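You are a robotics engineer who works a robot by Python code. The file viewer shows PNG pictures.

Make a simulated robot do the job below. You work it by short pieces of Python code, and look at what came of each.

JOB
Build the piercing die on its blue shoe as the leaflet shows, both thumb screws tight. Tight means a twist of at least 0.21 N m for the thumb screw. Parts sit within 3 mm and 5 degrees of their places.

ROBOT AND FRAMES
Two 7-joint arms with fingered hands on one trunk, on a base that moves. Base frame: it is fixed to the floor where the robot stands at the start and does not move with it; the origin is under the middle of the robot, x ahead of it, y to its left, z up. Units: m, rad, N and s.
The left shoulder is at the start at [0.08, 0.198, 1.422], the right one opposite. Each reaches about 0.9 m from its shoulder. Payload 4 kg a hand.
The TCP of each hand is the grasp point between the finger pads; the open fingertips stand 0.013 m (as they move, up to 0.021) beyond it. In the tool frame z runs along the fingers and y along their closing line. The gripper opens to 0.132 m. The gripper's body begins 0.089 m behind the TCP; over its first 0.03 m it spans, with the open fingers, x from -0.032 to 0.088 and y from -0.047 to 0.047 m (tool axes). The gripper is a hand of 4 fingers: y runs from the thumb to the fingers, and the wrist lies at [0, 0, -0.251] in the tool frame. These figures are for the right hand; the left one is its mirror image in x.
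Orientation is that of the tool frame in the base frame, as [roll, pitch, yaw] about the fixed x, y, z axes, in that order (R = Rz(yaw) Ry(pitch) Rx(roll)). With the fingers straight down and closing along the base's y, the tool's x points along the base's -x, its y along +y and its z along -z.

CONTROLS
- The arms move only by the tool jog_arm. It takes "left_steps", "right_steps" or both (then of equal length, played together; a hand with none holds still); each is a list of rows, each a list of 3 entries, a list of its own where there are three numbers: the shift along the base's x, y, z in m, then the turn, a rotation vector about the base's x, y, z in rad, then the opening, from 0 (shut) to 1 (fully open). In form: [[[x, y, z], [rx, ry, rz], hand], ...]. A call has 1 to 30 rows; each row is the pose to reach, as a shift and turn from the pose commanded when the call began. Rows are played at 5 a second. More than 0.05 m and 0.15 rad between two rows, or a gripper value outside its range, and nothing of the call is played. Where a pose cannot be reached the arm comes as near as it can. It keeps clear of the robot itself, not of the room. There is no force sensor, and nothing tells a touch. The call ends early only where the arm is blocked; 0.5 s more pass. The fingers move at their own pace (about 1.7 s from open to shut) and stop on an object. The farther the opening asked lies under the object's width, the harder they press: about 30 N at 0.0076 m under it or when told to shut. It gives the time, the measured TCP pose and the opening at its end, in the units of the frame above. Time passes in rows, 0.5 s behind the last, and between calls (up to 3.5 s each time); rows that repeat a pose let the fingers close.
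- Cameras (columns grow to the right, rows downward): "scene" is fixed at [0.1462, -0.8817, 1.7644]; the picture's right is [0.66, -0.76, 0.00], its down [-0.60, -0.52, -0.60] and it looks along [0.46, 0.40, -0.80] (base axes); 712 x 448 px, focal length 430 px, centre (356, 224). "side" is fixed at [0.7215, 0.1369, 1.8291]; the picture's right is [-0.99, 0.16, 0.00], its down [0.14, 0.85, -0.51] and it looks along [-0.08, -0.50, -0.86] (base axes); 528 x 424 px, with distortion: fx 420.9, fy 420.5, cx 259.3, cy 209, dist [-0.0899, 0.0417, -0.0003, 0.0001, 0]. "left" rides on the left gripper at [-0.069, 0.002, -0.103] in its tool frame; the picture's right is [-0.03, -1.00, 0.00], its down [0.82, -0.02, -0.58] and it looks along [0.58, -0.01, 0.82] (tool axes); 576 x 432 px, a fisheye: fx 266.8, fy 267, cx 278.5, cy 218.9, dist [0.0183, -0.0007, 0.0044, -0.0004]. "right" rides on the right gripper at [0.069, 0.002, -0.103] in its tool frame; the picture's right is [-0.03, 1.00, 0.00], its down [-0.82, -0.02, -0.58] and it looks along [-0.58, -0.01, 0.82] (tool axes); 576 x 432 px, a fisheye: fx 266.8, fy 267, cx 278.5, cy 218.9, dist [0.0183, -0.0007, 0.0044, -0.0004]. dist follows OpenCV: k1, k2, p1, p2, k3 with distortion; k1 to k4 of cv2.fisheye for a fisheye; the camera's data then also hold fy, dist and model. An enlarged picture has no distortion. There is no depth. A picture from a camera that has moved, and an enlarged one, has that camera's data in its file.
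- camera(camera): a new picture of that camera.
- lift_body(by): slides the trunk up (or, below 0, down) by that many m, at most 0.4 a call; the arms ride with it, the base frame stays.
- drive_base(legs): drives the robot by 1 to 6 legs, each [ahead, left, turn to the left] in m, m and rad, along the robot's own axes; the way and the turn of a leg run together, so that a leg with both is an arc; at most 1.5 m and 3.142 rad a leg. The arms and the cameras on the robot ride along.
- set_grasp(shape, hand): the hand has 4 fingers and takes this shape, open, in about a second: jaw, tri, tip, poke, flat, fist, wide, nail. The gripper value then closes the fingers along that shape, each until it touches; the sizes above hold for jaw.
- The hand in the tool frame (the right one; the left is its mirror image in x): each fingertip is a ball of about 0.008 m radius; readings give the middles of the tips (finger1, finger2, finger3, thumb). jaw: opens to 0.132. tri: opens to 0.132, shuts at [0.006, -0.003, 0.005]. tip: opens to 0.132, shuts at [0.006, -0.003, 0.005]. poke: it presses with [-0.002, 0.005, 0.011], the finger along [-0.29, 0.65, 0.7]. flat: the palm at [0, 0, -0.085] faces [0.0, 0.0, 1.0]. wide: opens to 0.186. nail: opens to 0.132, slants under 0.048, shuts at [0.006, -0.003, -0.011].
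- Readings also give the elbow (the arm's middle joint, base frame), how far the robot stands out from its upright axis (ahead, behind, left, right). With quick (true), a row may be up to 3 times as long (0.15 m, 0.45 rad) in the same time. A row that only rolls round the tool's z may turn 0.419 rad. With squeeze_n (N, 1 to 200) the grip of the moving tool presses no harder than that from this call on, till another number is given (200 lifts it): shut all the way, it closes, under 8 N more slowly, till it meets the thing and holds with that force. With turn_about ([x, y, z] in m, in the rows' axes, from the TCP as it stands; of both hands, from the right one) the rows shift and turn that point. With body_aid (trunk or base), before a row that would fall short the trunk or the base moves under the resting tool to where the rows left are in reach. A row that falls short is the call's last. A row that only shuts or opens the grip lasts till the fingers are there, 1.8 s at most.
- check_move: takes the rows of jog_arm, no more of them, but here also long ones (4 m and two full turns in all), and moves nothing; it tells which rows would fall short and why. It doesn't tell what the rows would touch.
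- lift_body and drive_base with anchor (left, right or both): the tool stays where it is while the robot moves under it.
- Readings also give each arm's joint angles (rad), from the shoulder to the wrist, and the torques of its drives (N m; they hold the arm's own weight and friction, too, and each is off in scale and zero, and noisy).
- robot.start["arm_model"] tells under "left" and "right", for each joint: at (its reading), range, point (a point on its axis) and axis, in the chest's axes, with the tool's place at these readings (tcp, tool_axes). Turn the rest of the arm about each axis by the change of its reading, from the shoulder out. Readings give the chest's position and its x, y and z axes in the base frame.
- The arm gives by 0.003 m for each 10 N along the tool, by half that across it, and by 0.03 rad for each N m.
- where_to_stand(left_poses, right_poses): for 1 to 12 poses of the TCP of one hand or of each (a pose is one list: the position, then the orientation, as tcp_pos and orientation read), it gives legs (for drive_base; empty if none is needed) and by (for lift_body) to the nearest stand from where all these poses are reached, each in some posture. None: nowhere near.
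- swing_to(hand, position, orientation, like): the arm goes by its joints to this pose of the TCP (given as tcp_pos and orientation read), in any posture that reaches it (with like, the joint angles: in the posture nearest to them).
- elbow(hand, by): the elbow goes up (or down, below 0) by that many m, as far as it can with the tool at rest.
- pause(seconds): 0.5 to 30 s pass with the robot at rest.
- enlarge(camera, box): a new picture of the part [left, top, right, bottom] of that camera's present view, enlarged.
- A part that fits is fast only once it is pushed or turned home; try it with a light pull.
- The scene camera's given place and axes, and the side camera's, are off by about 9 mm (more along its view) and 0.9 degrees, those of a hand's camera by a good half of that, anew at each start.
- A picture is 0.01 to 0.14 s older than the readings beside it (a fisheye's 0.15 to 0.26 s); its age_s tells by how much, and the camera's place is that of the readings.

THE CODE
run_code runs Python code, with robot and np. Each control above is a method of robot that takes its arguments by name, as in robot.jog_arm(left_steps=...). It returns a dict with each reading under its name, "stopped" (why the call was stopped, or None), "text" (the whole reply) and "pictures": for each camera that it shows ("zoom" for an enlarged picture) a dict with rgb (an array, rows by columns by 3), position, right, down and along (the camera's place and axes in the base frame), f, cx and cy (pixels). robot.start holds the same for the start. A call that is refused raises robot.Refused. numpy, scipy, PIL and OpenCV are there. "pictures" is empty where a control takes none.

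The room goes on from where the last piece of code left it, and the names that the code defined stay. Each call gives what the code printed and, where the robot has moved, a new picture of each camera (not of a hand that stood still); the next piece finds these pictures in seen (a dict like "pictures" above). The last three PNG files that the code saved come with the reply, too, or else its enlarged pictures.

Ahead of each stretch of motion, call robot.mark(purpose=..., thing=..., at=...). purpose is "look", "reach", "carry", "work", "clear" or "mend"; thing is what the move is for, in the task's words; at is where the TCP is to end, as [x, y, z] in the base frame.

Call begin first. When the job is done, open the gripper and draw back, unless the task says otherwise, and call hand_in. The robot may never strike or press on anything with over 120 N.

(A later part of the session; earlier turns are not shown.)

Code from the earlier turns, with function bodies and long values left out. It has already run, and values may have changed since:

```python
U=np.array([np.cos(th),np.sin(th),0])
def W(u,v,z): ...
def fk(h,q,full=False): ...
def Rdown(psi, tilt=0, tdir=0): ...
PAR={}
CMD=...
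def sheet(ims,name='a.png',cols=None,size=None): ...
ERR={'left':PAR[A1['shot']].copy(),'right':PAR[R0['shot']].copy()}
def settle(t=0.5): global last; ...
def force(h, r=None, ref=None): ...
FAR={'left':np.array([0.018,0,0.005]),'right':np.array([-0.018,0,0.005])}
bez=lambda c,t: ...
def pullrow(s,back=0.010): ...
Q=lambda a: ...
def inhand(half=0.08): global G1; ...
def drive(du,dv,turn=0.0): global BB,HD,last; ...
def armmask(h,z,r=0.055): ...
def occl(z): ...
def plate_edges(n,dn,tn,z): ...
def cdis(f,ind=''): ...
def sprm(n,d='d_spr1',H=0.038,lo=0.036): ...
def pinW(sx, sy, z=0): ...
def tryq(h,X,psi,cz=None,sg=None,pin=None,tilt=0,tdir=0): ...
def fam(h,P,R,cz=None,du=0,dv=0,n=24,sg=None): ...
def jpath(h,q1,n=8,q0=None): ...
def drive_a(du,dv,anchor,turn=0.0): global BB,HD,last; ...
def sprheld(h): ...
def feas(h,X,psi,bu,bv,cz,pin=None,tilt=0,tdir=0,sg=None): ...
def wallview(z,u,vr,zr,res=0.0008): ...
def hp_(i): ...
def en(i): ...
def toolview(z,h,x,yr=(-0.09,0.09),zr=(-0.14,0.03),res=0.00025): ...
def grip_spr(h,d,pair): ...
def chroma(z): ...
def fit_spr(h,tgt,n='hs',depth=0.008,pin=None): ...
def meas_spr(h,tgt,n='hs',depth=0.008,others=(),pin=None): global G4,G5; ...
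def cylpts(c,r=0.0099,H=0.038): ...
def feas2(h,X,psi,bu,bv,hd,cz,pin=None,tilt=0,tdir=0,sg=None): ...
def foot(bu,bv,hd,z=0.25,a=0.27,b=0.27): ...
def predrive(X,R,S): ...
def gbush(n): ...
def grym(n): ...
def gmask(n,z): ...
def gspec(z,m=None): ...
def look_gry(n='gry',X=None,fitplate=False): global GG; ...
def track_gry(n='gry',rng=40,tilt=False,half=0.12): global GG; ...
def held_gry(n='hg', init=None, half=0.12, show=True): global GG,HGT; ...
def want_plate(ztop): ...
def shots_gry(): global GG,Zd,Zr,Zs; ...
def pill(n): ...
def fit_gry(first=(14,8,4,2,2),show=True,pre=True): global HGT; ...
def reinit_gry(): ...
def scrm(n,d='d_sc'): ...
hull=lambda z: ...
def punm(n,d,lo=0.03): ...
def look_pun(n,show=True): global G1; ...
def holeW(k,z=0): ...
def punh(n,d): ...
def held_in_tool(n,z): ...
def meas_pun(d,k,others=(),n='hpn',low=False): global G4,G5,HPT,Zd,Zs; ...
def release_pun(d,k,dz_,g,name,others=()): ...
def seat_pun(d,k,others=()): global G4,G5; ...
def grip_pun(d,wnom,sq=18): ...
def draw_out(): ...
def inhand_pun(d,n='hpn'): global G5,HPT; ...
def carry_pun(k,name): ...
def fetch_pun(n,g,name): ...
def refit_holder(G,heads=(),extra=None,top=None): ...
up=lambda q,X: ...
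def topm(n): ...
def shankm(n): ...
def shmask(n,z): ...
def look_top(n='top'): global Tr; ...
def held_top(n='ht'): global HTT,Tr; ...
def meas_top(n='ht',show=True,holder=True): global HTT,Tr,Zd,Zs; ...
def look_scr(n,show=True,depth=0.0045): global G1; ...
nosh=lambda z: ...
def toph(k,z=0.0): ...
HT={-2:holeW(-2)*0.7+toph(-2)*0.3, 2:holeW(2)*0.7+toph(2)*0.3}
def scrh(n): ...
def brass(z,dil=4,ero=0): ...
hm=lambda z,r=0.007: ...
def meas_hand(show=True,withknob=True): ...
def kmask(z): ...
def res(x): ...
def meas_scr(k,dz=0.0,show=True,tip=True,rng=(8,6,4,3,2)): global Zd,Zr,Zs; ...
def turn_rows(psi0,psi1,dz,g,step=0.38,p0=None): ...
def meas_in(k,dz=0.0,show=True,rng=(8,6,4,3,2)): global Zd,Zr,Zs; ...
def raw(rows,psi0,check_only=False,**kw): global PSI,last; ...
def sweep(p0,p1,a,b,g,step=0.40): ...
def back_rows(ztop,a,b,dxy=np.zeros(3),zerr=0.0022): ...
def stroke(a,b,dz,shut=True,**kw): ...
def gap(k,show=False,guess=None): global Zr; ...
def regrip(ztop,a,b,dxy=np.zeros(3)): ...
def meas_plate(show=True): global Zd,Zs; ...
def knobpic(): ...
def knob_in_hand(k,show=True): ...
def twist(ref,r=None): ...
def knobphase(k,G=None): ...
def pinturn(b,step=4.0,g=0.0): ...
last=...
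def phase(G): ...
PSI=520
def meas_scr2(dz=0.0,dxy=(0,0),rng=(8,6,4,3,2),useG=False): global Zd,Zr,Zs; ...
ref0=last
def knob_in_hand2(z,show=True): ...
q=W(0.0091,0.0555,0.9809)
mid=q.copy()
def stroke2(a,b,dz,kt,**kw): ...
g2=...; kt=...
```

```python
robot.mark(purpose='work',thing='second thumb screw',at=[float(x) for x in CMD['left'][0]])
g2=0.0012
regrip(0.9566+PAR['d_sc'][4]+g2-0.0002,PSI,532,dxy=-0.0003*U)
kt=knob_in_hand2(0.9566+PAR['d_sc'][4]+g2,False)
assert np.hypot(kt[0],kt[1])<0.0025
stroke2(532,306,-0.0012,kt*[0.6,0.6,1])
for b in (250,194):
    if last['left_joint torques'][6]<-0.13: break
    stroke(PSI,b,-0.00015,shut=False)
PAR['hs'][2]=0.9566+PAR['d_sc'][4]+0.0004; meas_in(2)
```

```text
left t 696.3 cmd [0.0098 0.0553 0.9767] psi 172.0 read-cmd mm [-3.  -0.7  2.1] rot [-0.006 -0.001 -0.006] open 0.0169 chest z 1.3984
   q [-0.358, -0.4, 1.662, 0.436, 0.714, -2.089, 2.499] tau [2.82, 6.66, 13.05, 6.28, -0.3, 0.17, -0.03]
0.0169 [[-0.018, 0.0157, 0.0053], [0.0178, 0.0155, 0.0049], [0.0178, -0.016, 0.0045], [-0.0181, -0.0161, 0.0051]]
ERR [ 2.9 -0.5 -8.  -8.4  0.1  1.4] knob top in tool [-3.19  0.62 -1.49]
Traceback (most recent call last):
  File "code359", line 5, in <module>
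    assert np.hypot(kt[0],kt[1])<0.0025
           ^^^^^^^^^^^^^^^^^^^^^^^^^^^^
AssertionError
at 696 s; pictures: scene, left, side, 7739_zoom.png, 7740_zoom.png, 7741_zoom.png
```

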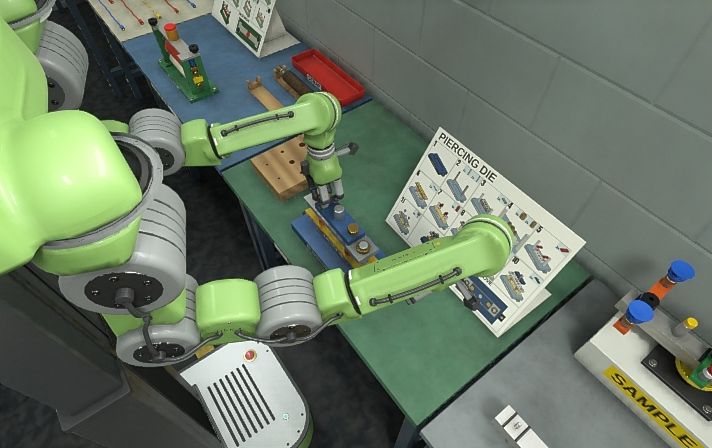

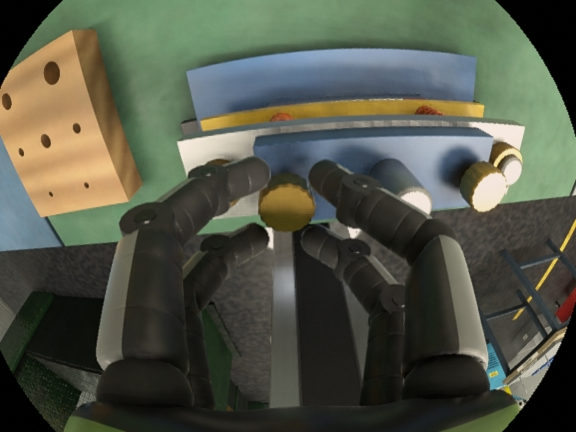

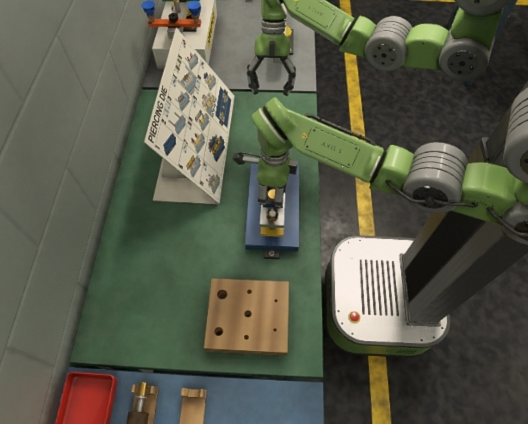

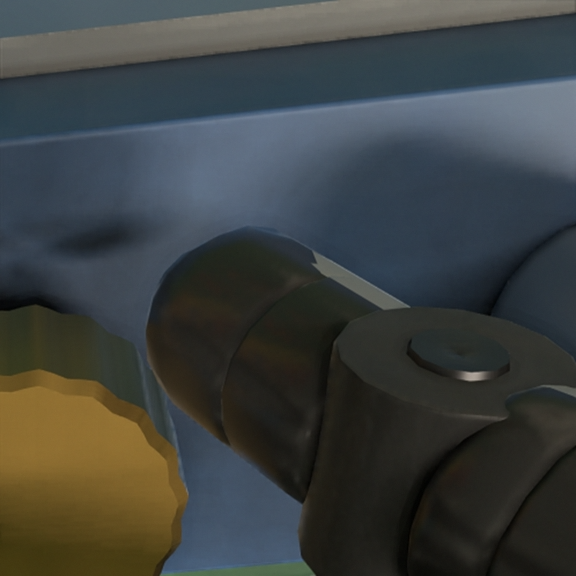

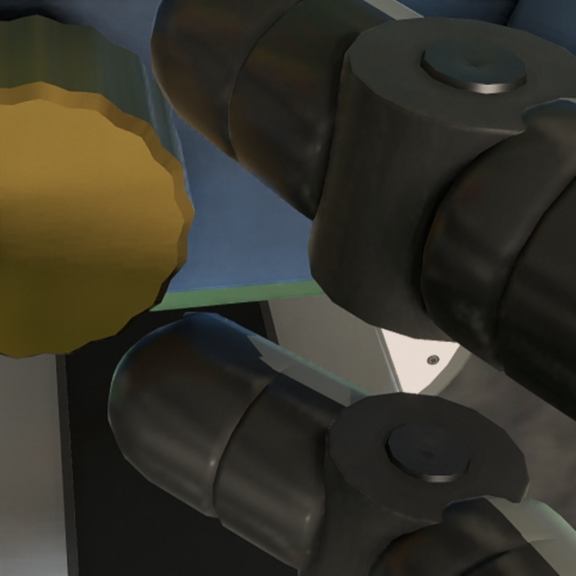

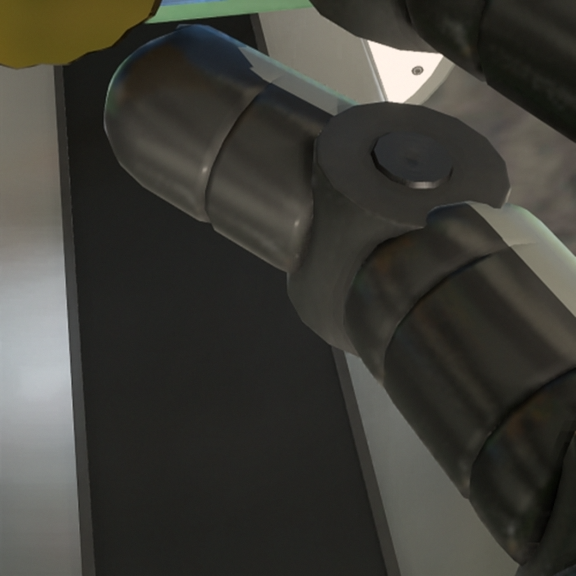

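```python
meas_plate(False); PAR['hs'][2]=0.9566+PAR['d_sc'][4]+0.001; meas_in(2)
```

```text
top [ 0.006  -0.0043  0.9567  1.5676  0.0005 -0.    ] holder [ 0.0054 -0.0047  0.9389  1.5651 -0.0023  0.0005] []
-2 top hole [  5.81 -62.27 956.66] holder hole [  5.07 -62.86 939.01]
2 top hole [  6.17  53.72 956.72] holder hole [  5.73  53.53 938.74]
top-hole [ 1.4  -0.39 23.29] gap under neck 1.52 sd [0.13 0.12 0.19] []
at 696 s; pictures: a.png
```

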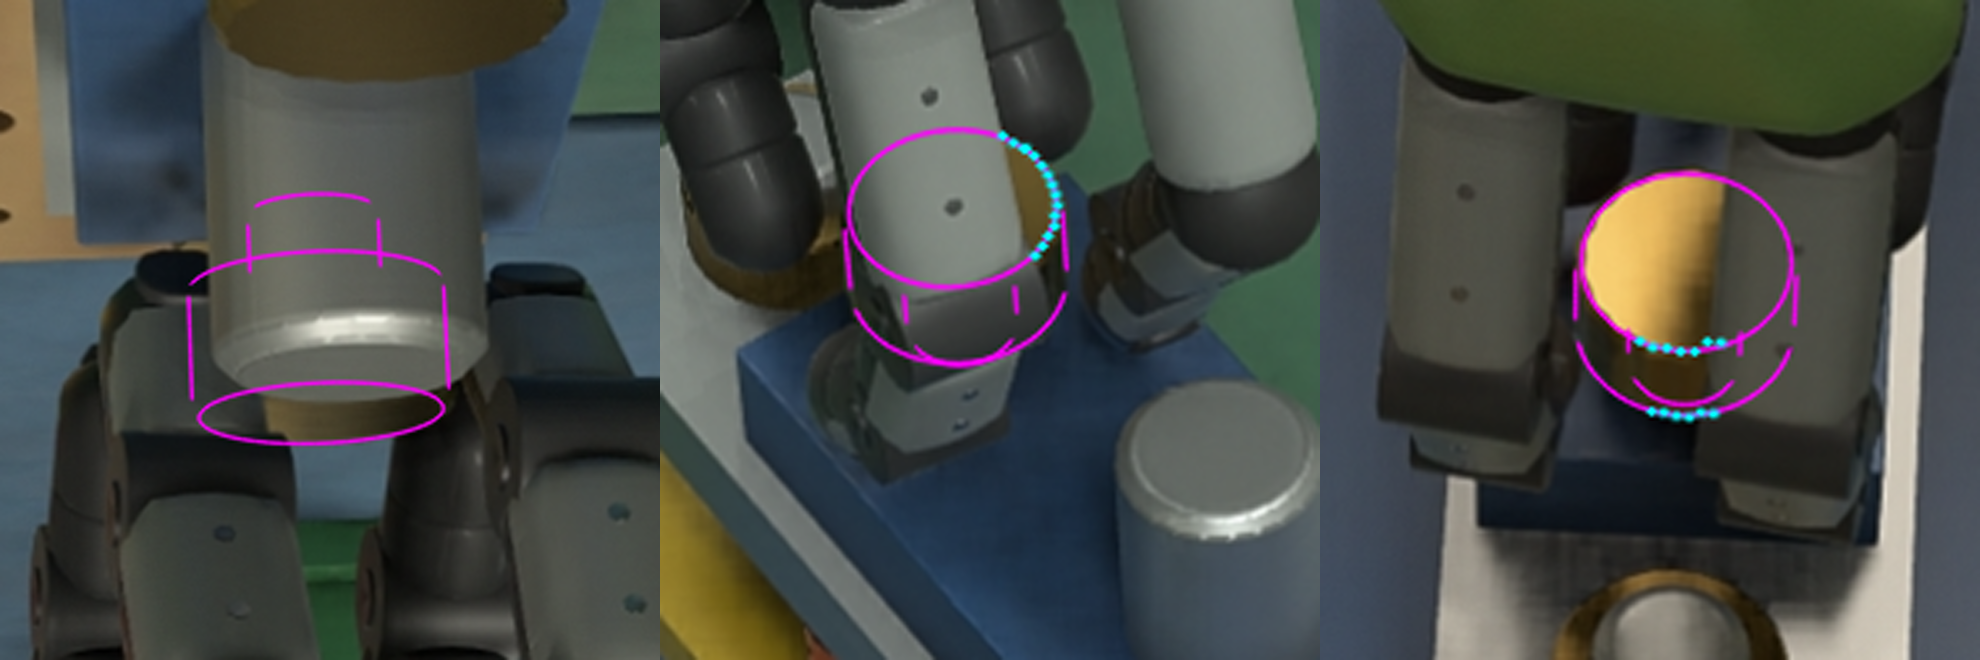

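```python
robot.mark(purpose='work',thing='second thumb screw',at=[float(x) for x in CMD['left'][0]])
p,R,_=CMD['left']; q=p+R@np.array([-0.0012,0.0002,0]); q2=p+[0,0,-0.0012]
rows=[(q,532,0.0),(q,532,0.0)]+sweep(q,q2,532,306,0.0,step=0.38)
# the slight sideways shift rides along with the roll
try: r=raw(rows,532)
except robot.Refused as e:
    print('refused',e); r=raw([(q,532,0.0),(q,532,0.0)]+sweep(q,q+[0,0,-0.0012],532,306,0.0,step=0.38),532)
print(r['left_fingertips'])
for b in (250,194):
    if last['left_joint torques'][6]<-0.13: break
    stroke(PSI,b,-0.00015,shut=False)
PAR['hs'][2]=0.9566+PAR['d_sc'][4]+0.0004; meas_in(2)
```

```text
left t 699.5 cmd [0.0098 0.0553 0.9755] psi 306.0 read-cmd mm [-2.8 -2.   0.9] rot [ 0.005  0.003 -0.014] open 0.0 chest z 1.3992
   q [-0.361, -0.255, 1.187, 0.963, 0.934, -2.436, -1.223] tau [3.12, 7.85, 12.9, 6.31, -0.98, -0.53, 0.02]
[[-0.0186, 0.0057, 0.0042], [0.0172, 0.0045, 0.0045], [0.0181, -0.0054, 0.0043], [-0.0194, -0.0036, 0.0047]]
left t 700.7 cmd [0.0098 0.0553 0.9753] psi 250.0 read-cmd mm [-2.5 -1.   1.3] rot [ 0.001 -0.001 -0.012] open 0.0 chest z 1.3984
   q [-0.36, -0.194, 1.033, 1.11, 1.014, -2.539, -2.124] tau [3.66, 9.03, 13.12, 6.64, -0.99, -0.12, -0.05]
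0.0 [[-0.0186, 0.0057, 0.0042], [0.0172, 0.0045, 0.0045], [0.0181, -0.0054, 0.0043], [-0.0194, -0.0036, 0.0047]]
left t 701.8 cmd [0.0098 0.0553 0.9752] psi 194.0 read-cmd mm [-3.1 -0.4  0.4] rot [ 0.006 -0.001 -0.011] open 0.0 chest z 1.4001
   q [-0.361, -0.113, 0.866, 1.246, 1.11, -2.663, -2.998] tau [2.63, 9.88, 13.09, 6.11, -0.19, 0.31, -0.05]
0.0 [[-0.018, 0.0065, 0.0051], [0.0172, 0.0045, 0.0045], [0.0181, -0.0054, 0.0043], [-0.0194, -0.0036, 0.0047]]
top-hole [ 1.18 -0.22 22.25] gap under neck 0.48 sd [0.18 0.17 0.24] []
at 702 s; pictures: scene, left, side, a.png
```

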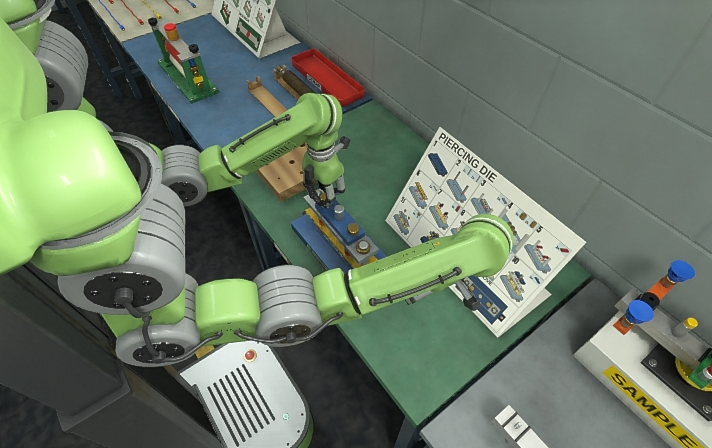

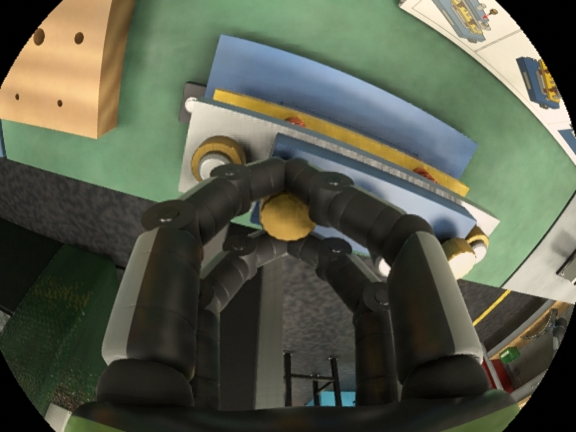

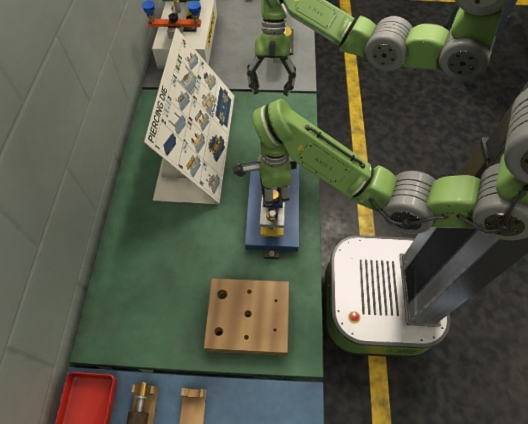

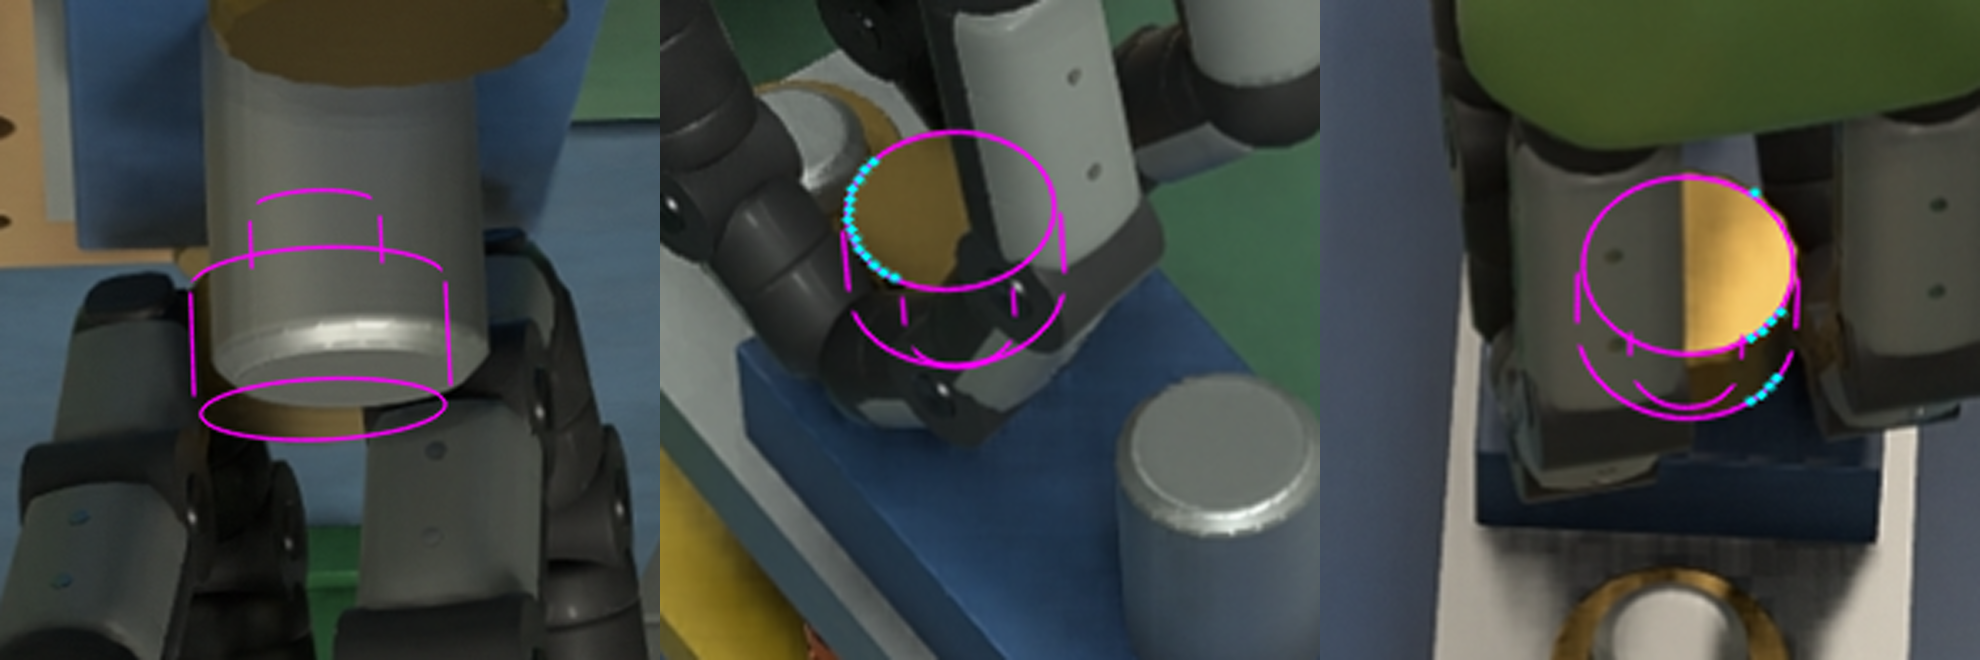

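```python
robot.mark(purpose='work',thing='second thumb screw',at=[float(x) for x in CMD['left'][0]])
g2=0.0005
regrip(0.9566+PAR['d_sc'][4]+g2-0.0002,PSI,532,dxy=0.0003*U)
kt=knob_in_hand2(0.9566+PAR['d_sc'][4]+g2,False)
assert np.hypot(kt[0],kt[1])<0.0035
stroke2(532,471,-0.0008,kt*[0.7,0.7,1])
for b in (411,351,291):
    if last['left_joint torques'][6]<-0.13: break
    stroke(PSI,b,-0.00015,shut=False)
PAR['hs'][2]=0.9566+PAR['d_sc'][4]+0.0002; meas_in(2)
```

```text
left t 707.1 cmd [0.0101 0.0553 0.976 ] psi 172.0 read-cmd mm [-2.2 -1.6  0.9] rot [ 0.001 -0.001 -0.007] open 0.0162 chest z 1.3983
   q [-0.363, -0.384, 1.655, 0.426, 0.71, -2.094, 2.506] tau [1.96, 7.22, 13.09, 6.08, -0.33, 0.18, -0.05]
0.0162 [[-0.0187, 0.0164, 0.0054], [0.0174, 0.0153, 0.005], [0.0185, -0.0162, 0.005], [-0.0184, -0.0158, 0.0055]]
ERR [ 3.1 -0.3 -8.  -6.7 -1.3  2.6] knob top in tool [-0.81  1.29 -0.3 ]
left t 709.4 cmd [0.0104 0.0556 0.9745] psi 111.0 read-cmd mm [-1.9 -0.2  1.6] rot [-0.001 -0.006 -0.005] open 0.0 chest z 1.3983
   q [-0.36, -0.38, 1.55, 0.578, 0.752, -2.164, 1.48] tau [1.69, 7.58, 13.4, 5.78, 0.39, 0.42, 0.0]
0.0 [[-0.0178, 0.0065, 0.0052], [0.0179, 0.0047, 0.0048], [0.0173, -0.0056, 0.0039], [-0.0196, -0.0041, 0.0034]]
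left t 710.6 cmd [0.0104 0.0556 0.9744] psi 51.0 read-cmd mm [-1.7 -2.6  1.8] rot [-0.005  0.001 -0.006] open 0.0 chest z 1.3983
   q [-0.356, -0.346, 1.431, 0.714, 0.813, -2.253, 0.485] tau [2.37, 7.53, 13.34, 5.55, -0.07, -0.14, 0.03]
0.0 [[-0.0178, 0.0065, 0.0052], [0.0183, 0.0044, 0.0035], [0.0173, -0.0056, 0.0039], [-0.0196, -0.0041, 0.0034]]
left t 712.0 cmd [0.0104 0.0556 0.9742] psi 351.0 read-cmd mm [-1.8 -3.   1.8] rot [-0.     0.009 -0.011] open 0.0 chest z 1.4
   q [-0.356, -0.265, 1.234, 0.904, 0.915, -2.4, -0.464] tau [3.11, 8.32, 13.0, 6.16, -0.88, -0.2, -0.04]
0.0 [[-0.0178, 0.0065, 0.0052], [0.0183, 0.0044, 0.0035], [0.0188, -0.0056, 0.0038], [-0.0189, -0.0022, 0.0039]]
left t 713.2 cmd [0.0104 0.0556 0.9741] psi 291.0 read-cmd mm [-2. -3.  2.] rot [ 0.002  0.004 -0.011] open 0.0 chest z 1.3992
   q [-0.358, -0.209, 1.082, 1.058, 0.993, -2.51, -1.431] tau [3.75, 7.93, 12.91, 6.23, -0.86, -0.44, -0.21]
0.0 [[-0.0184, 0.0083, 0.0062], [0.0183, 0.0037, 0.0037], [0.0178, -0.0061, 0.0048], [-0.0192, -0.0024, 0.003]]
top-hole [ 1.56 -0.69 22.25] gap under neck 0.48 sd [0.11 0.3  0.22] [('side2', 1.2)]
at 713 s; pictures: scene, left, side, a.png
```

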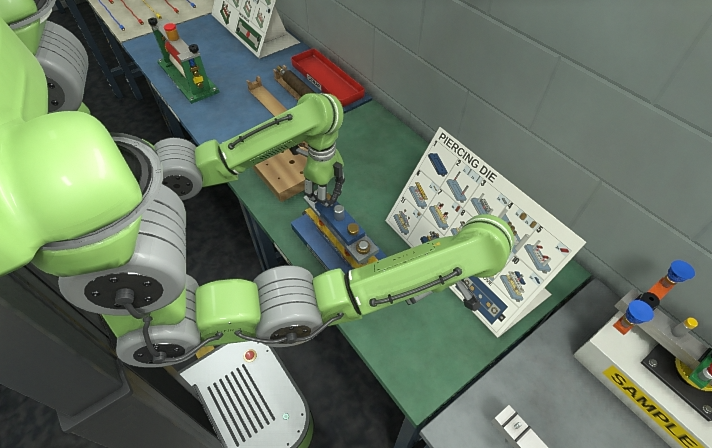

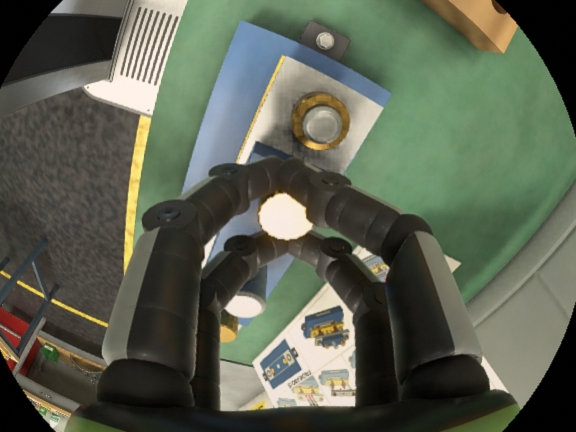

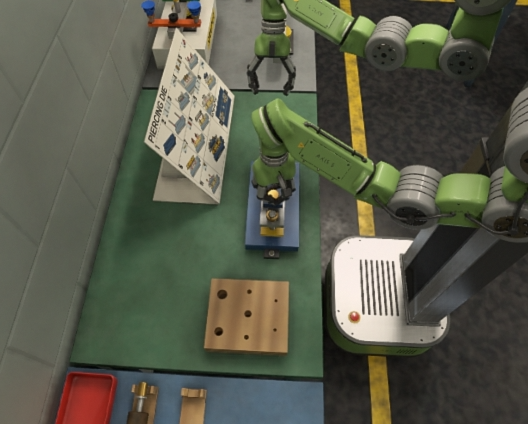

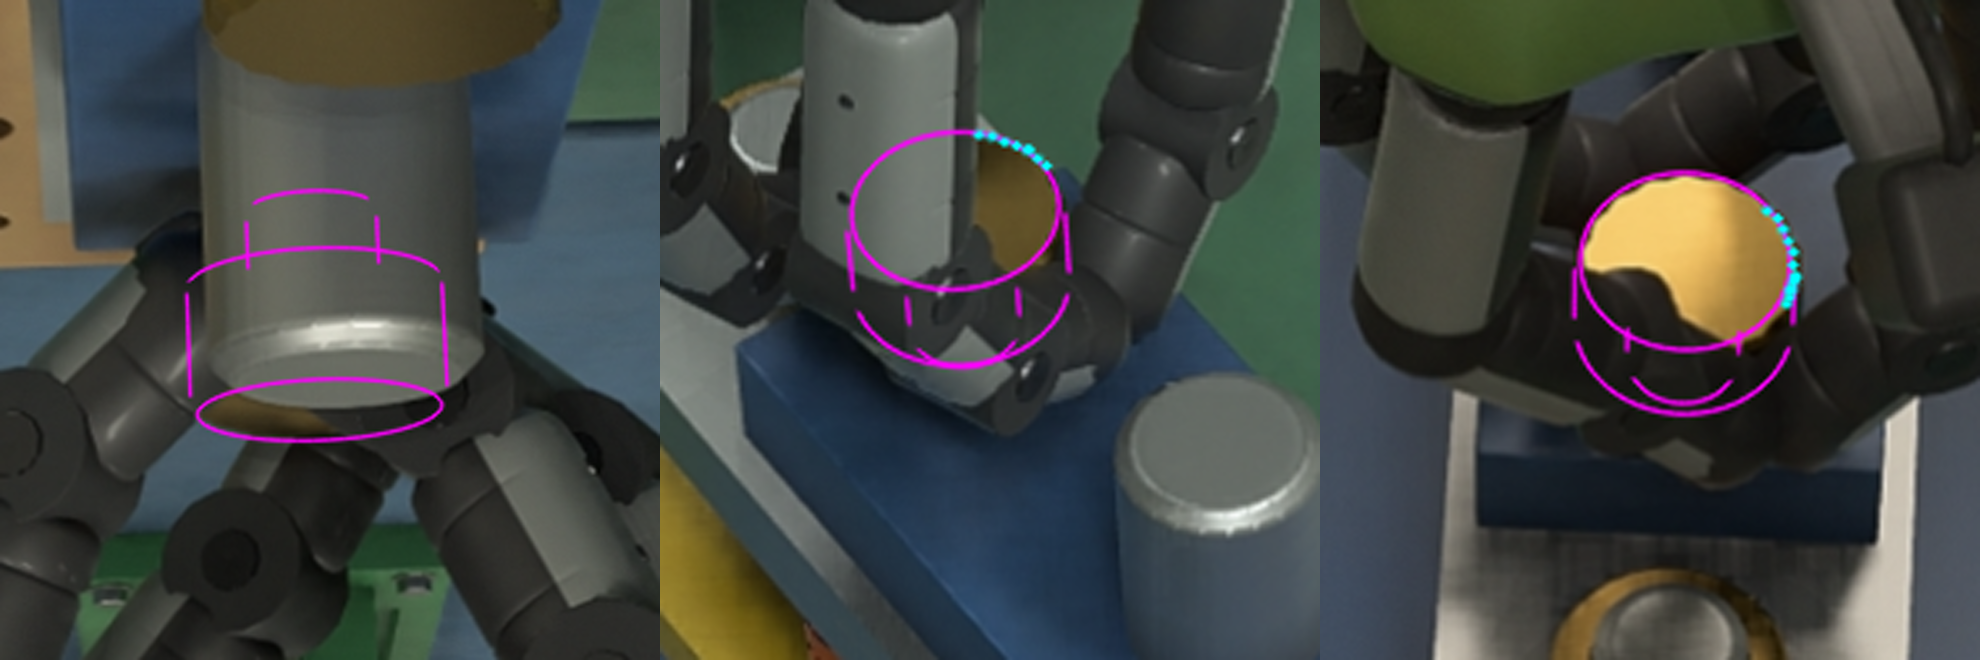

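```python
p,R,_=CMD['left']
ztop=0.9566+PAR['d_sc'][4]
q=p+R@np.array([-0.018,0,0]); q[2]=ztop-0.0008-0.0018
robot.mark(purpose='reach',thing='second thumb screw',at=[float(x) for x in q])
r=raw([(p,291,0.040),(p+(q-p)*0.3,291,0.040),(p+(q-p)*0.75,291,0.040),(q,291,0.040)],291); print(r['left_fingertips'])
HT[2]=HT[2]+0.0012*U
ERR['left']=np.array([0.003,0.0,-0.008,-0.0042,-0.0015,0.0015])
settle(); kt=knob_in_hand2(ztop+0.0002)
print([(k,np.round(PAR[k],4)) for k in ('pA','pB','gS') if k in PAR])
```

```text
left t 715.1 cmd [0.0039 0.0724 0.9758] psi 291.0 read-cmd mm [-2.  -2.   0.5] rot [ 0.002  0.002 -0.011] open 0.0402 chest z 1.3989
   q [-0.325, -0.262, 1.11, 1.093, 1.005, -2.527, -1.45] tau [2.03, 7.65, 12.14, 5.57, -0.2, -0.02, 0.03]
[[-0.0175, 0.0272, 0.0055], [0.0179, 0.0283, 0.0051], [0.0182, -0.0278, 0.005], [-0.0176, -0.0281, 0.0051]]
ERR [ 3.   0.2 -8.  -3.6 -1.8  1.1] knob top in tool [16.92  0.87 -1.73]
[('pA', array([ 0.0061, -0.1032,  0.9565,  0.    ,  0.    ,  0.    ])), ('pB', array([0.0047, 0.0928, 0.9565, 0.    , 0.    , 0.    ])), ('gS', array([ 0.0054, -0.0047,  0.9389,  1.5651, -0.0023,  0.0005]))]
at 716 s; pictures: scene, left, side, a.png
```

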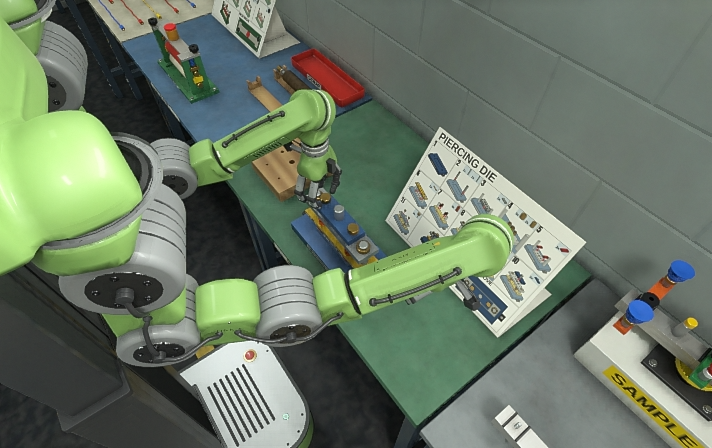

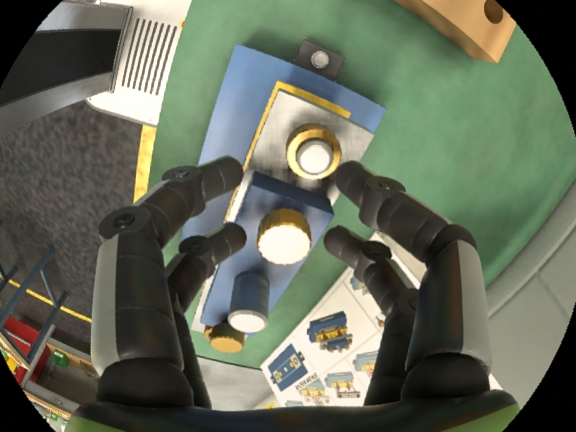

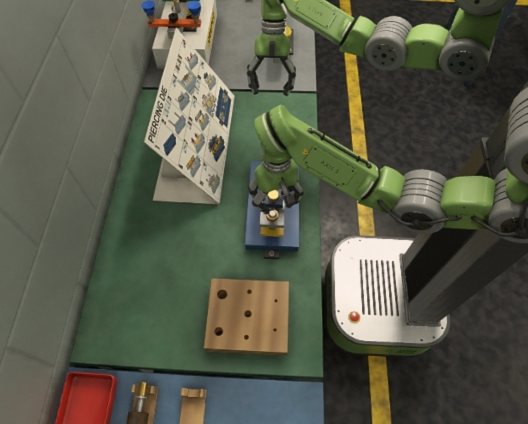

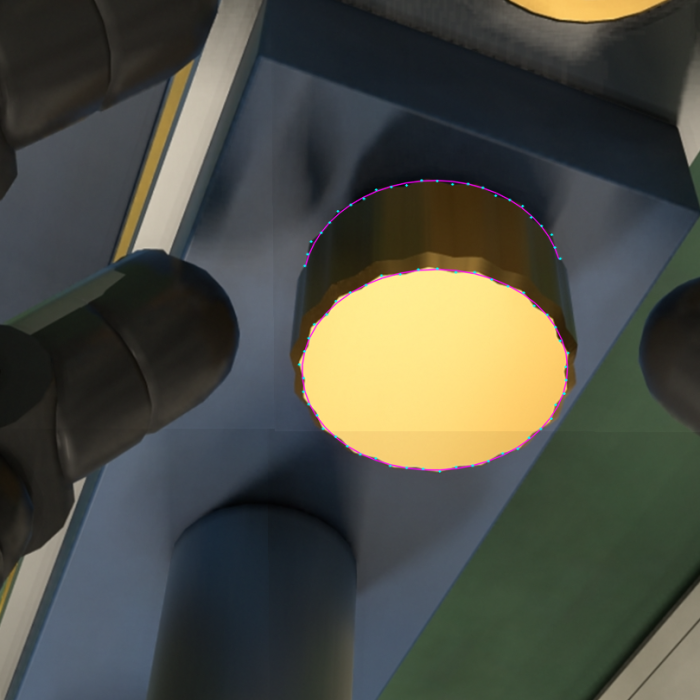

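```python
def twist2(ref,r=None,C=FAR['left']):
    r=r or last
    P,R,pts,axs=fk('left',r['left_joint angles'],True)
    X=P+R@C; d=np.array(r['left_joint torques'])-np.array(ref['left_joint torques']); d[6]=r['left_joint torques'][6]+0.02
    A=np.array([[np.cross(axs[i],X-pts[i])@R[:,0],np.cross(axs[i],X-pts[i])@R[:,1],np.cross(axs[i],X-pts[i])@R[:,2],axs[i]@R[:,2]] for i in range(7)])
    w=np.array([1/0.4,1/0.8,1/0.8,1/0.4,1/0.06,1/0.06,1/0.01])
    x=np.linalg.lstsq(A*w[:,None],d*w,rcond=None)[0]
    print('   F tool',np.round(x[:3],1),'twist (clockwise +) %.3f'%x[3],'dtau7 %.2f'%d[6]); return x[3]
def farturn(b,step=4.0):
    p,R,_=CMD['left']; a=PSI; c=p+R@FAR['left']
    n=int(np.ceil(abs(b-a)/step))
    r=raw([(c-Rdown(a+(b-a)*i/n)@FAR['left'],a+(b-a)*i/n,0.0) for i in range(1,n+1)],a); print('  ',r['left_fingertips']); return r
ref2=last
p,R,_=CMD['left']; q=p+R@np.array([-0.0008,0.0004,0])
robot.mark(purpose='work',thing='second thumb screw',at=[float(x) for x in q])
r=raw([(q,291,0.03)]+[(q,291,0.0)]*5,291,squeeze_n=25); print(r['left_opening'],r['left_fingertips']); twist2(ref2)
KP=[knobphase(2)]
f=np.array(r['left_fingertips'])
if f[1,1]-f[2,1]<0.0405:
    farturn(275); twist2(ref2); KP.append(knobphase(2))
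print([phase(G) for G in KP])
sheet([z['rgb'] for z in KP],'a.png',2,800)
```

```text
left t 722.0 cmd [0.0033 0.073  0.9758] psi 291.0 read-cmd mm [-2.6 -0.8  0.4] rot [ 0.002  0.004 -0.01 ] open 0.0053 chest z 1.3989
   q [-0.325, -0.255, 1.086, 1.119, 1.023, -2.55, -1.433] tau [2.2, 7.85, 12.92, 6.3, -0.21, 0.06, -0.02]
0.0053 [[-0.0176, 0.0048, 0.0055], [0.0177, 0.018, 0.0038], [0.0182, -0.0179, 0.0036], [-0.0186, -0.0037, 0.0044]]
   F tool [-0.2  0.5 -1.9] twist (clockwise +) -0.010 dtau7 0.00
left t 723.2 cmd [0.0082 0.0741 0.9758] psi 275.0 read-cmd mm [-2.5 -1.8  1.6] rot [0.007 0.005 0.   ] open 0.0053 chest z 1.3989
   q [-0.319, -0.213, 1.033, 1.143, 1.045, -2.58, -1.681] tau [2.0, 7.96, 12.13, 6.23, 0.09, -0.06, -0.32]
   [[-0.0176, 0.0048, 0.0055], [0.0177, 0.018, 0.0038], [0.0182, -0.0179, 0.0036], [-0.0186, -0.0037, 0.0044]]
   F tool [ 0.2  1.7 -2.1] twist (clockwise +) 0.269 dtau7 -0.30
[(np.float64(2.7), np.float64(0.1), np.float64(1.0)), (np.float64(11.0), np.float64(0.103), np.float64(1.0))]
at 723 s; pictures: scene, left, side, a.png
```

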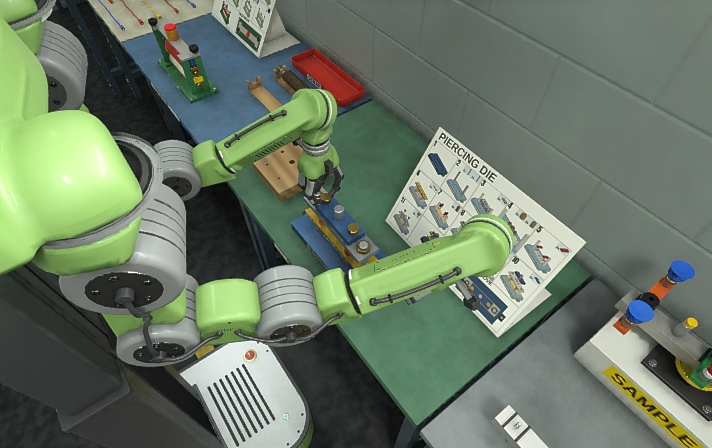

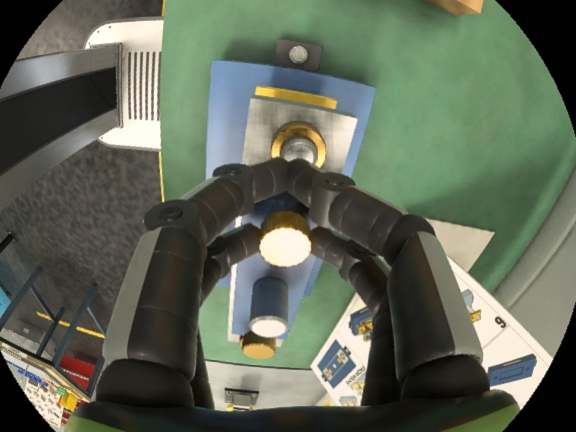

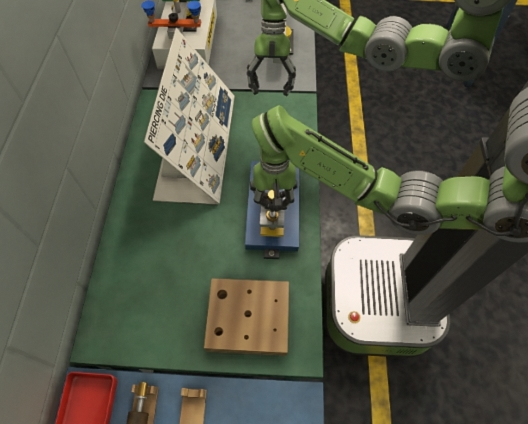

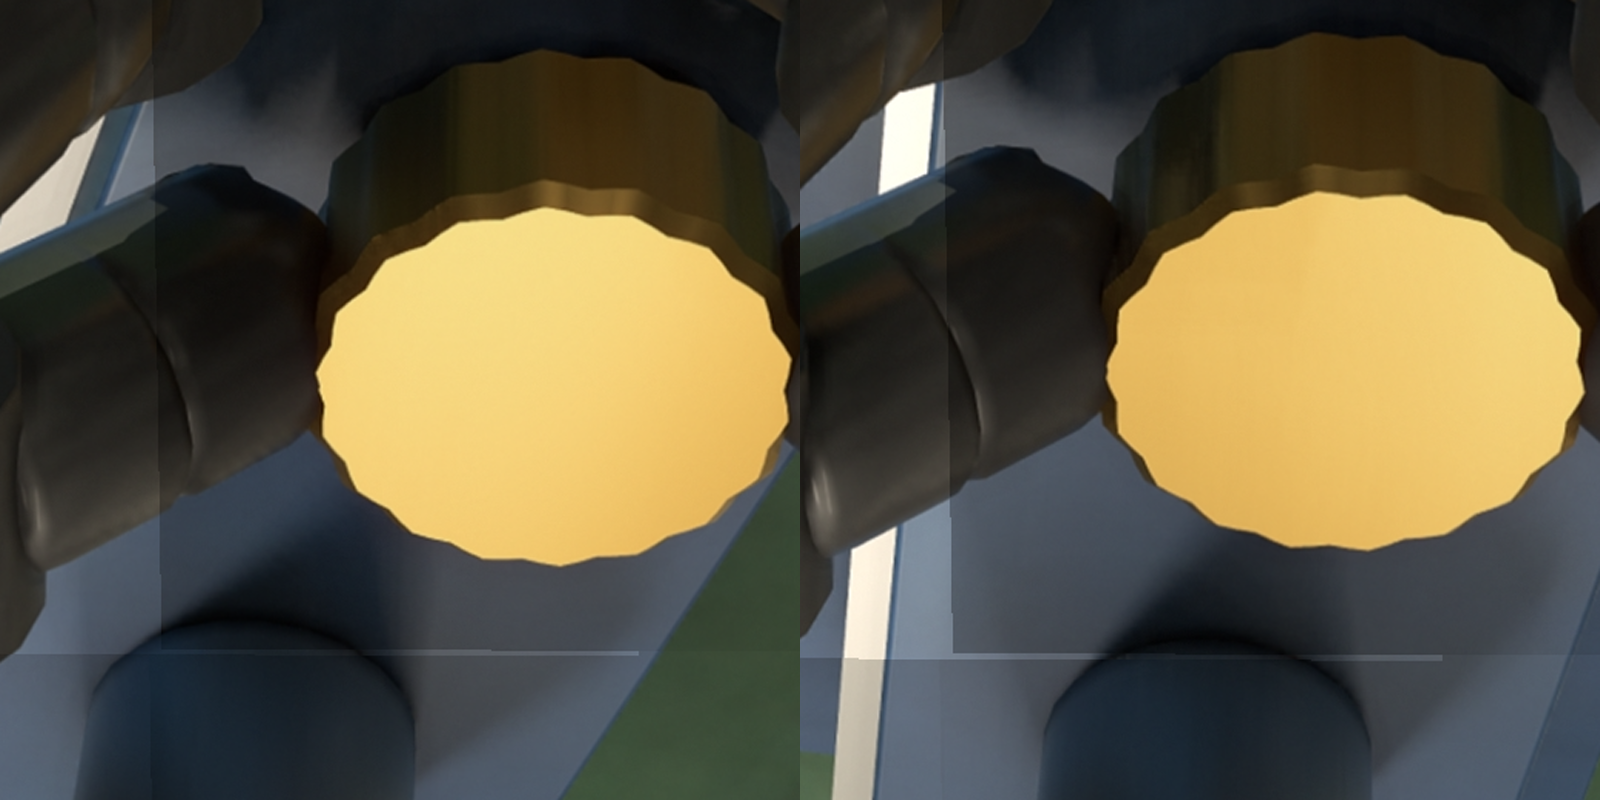

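```python
robot.mark(purpose='work',thing='second thumb screw',at=[float(x) for x in CMD['left'][0]])
farturn(261); twist2(ref2); KP.append(knobphase(2))
r=robot.pause(seconds=0.5); last=r; twist2(ref2)
print([phase(G) for G in KP])
sheet([z['rgb'] for z in KP[1:]],'a.png',2,700)
```

```text
left t 724.4 cmd [0.0125 0.074  0.9758] psi 261.0 read-cmd mm [-3.3 -0.9  0.1] rot [0.006 0.004 0.005] open 0.0054 chest z 1.3989
   q [-0.316, -0.178, 0.983, 1.169, 1.065, -2.606, -1.908] tau [1.46, 7.11, 11.87, 5.92, 0.29, -0.09, -0.37]
   [[-0.0176, 0.0048, 0.0055], [0.0177, 0.018, 0.0038], [0.0177, -0.0182, 0.0037], [-0.0186, -0.0037, 0.0044]]
   F tool [ 1.1  3.3 -2. ] twist (clockwise +) 0.291 dtau7 -0.35
   F tool [ 2.2  2.6 -1.7] twist (clockwise +) 0.233 dtau7 -0.28
[(np.float64(2.7), np.float64(0.1), np.float64(1.0)), (np.float64(11.0), np.float64(0.103), np.float64(1.0)), (np.float64(0.5), np.float64(0.099), np.float64(0.85))]
at 725 s; pictures: scene, left, side, a.png
```

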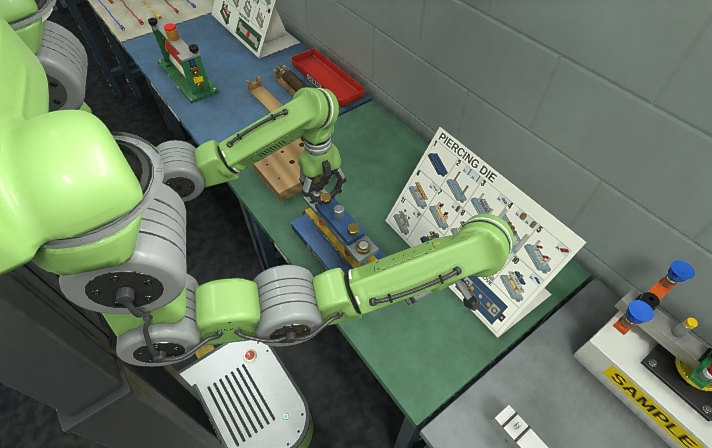

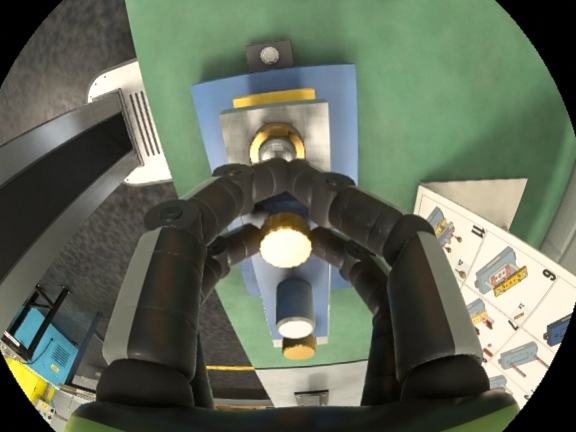

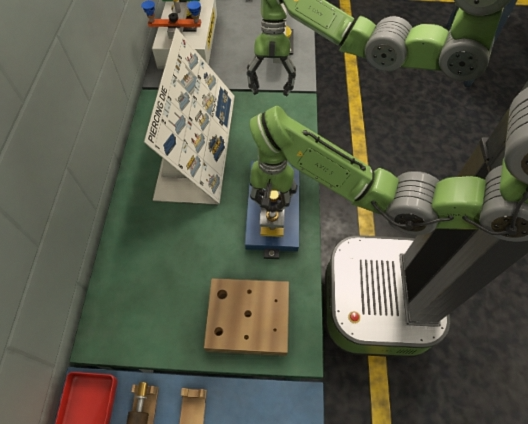

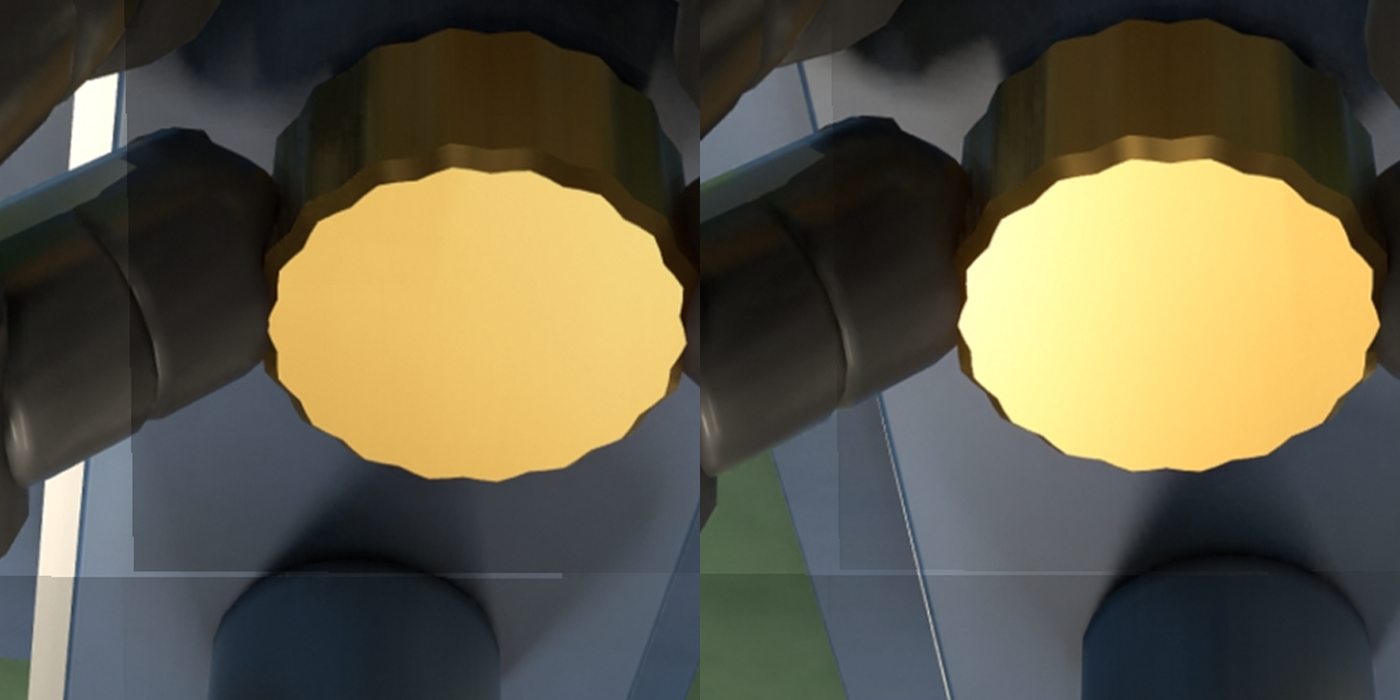

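```python
robot.mark(purpose='work',thing='second thumb screw',at=[float(x) for x in CMD['left'][0]])
farturn(246,step=5); T=[twist2(ref2)]; KP.append(knobphase(2))
for i in range(2):
    r=robot.pause(seconds=0.5); last=r; T.append(twist2(ref2))
print(np.mean(T),[phase(G) for G in KP])
sheet([z['rgb'] for z in KP[2:]],'a.png',2,700)
```

```text
left t 725.8 cmd [0.0171 0.0726 0.9758] psi 246.0 read-cmd mm [-2.4 -0.7  0. ] rot [ 0.007 -0.002  0.008] open 0.0053 chest z 1.3989
   q [-0.318, -0.138, 0.923, 1.199, 1.079, -2.628, -2.149] tau [0.32, 7.71, 11.12, 5.79, 0.77, 0.38, -0.4]
   [[-0.0176, 0.0048, 0.0055], [0.0177, 0.018, 0.0038], [0.0177, -0.0182, 0.0037], [-0.0186, -0.0037, 0.0044]]
   F tool [ 3.9  1.8 -1.1] twist (clockwise +) 0.347 dtau7 -0.38
   F tool [ 4.   2.4 -1.4] twist (clockwise +) 0.306 dtau7 -0.35
   F tool [ 4.   2.2 -1.2] twist (clockwise +) 0.310 dtau7 -0.35
0.3210372868227697 [(np.float64(2.7), np.float64(0.1), np.float64(1.0)), (np.float64(11.0), np.float64(0.103), np.float64(1.0)), (np.float64(0.5), np.float64(0.099), np.float64(0.85)), (np.float64(4.7), np.float64(0.044), np.float64(0.18))]
at 727 s; pictures: scene, left, side, a.png
```

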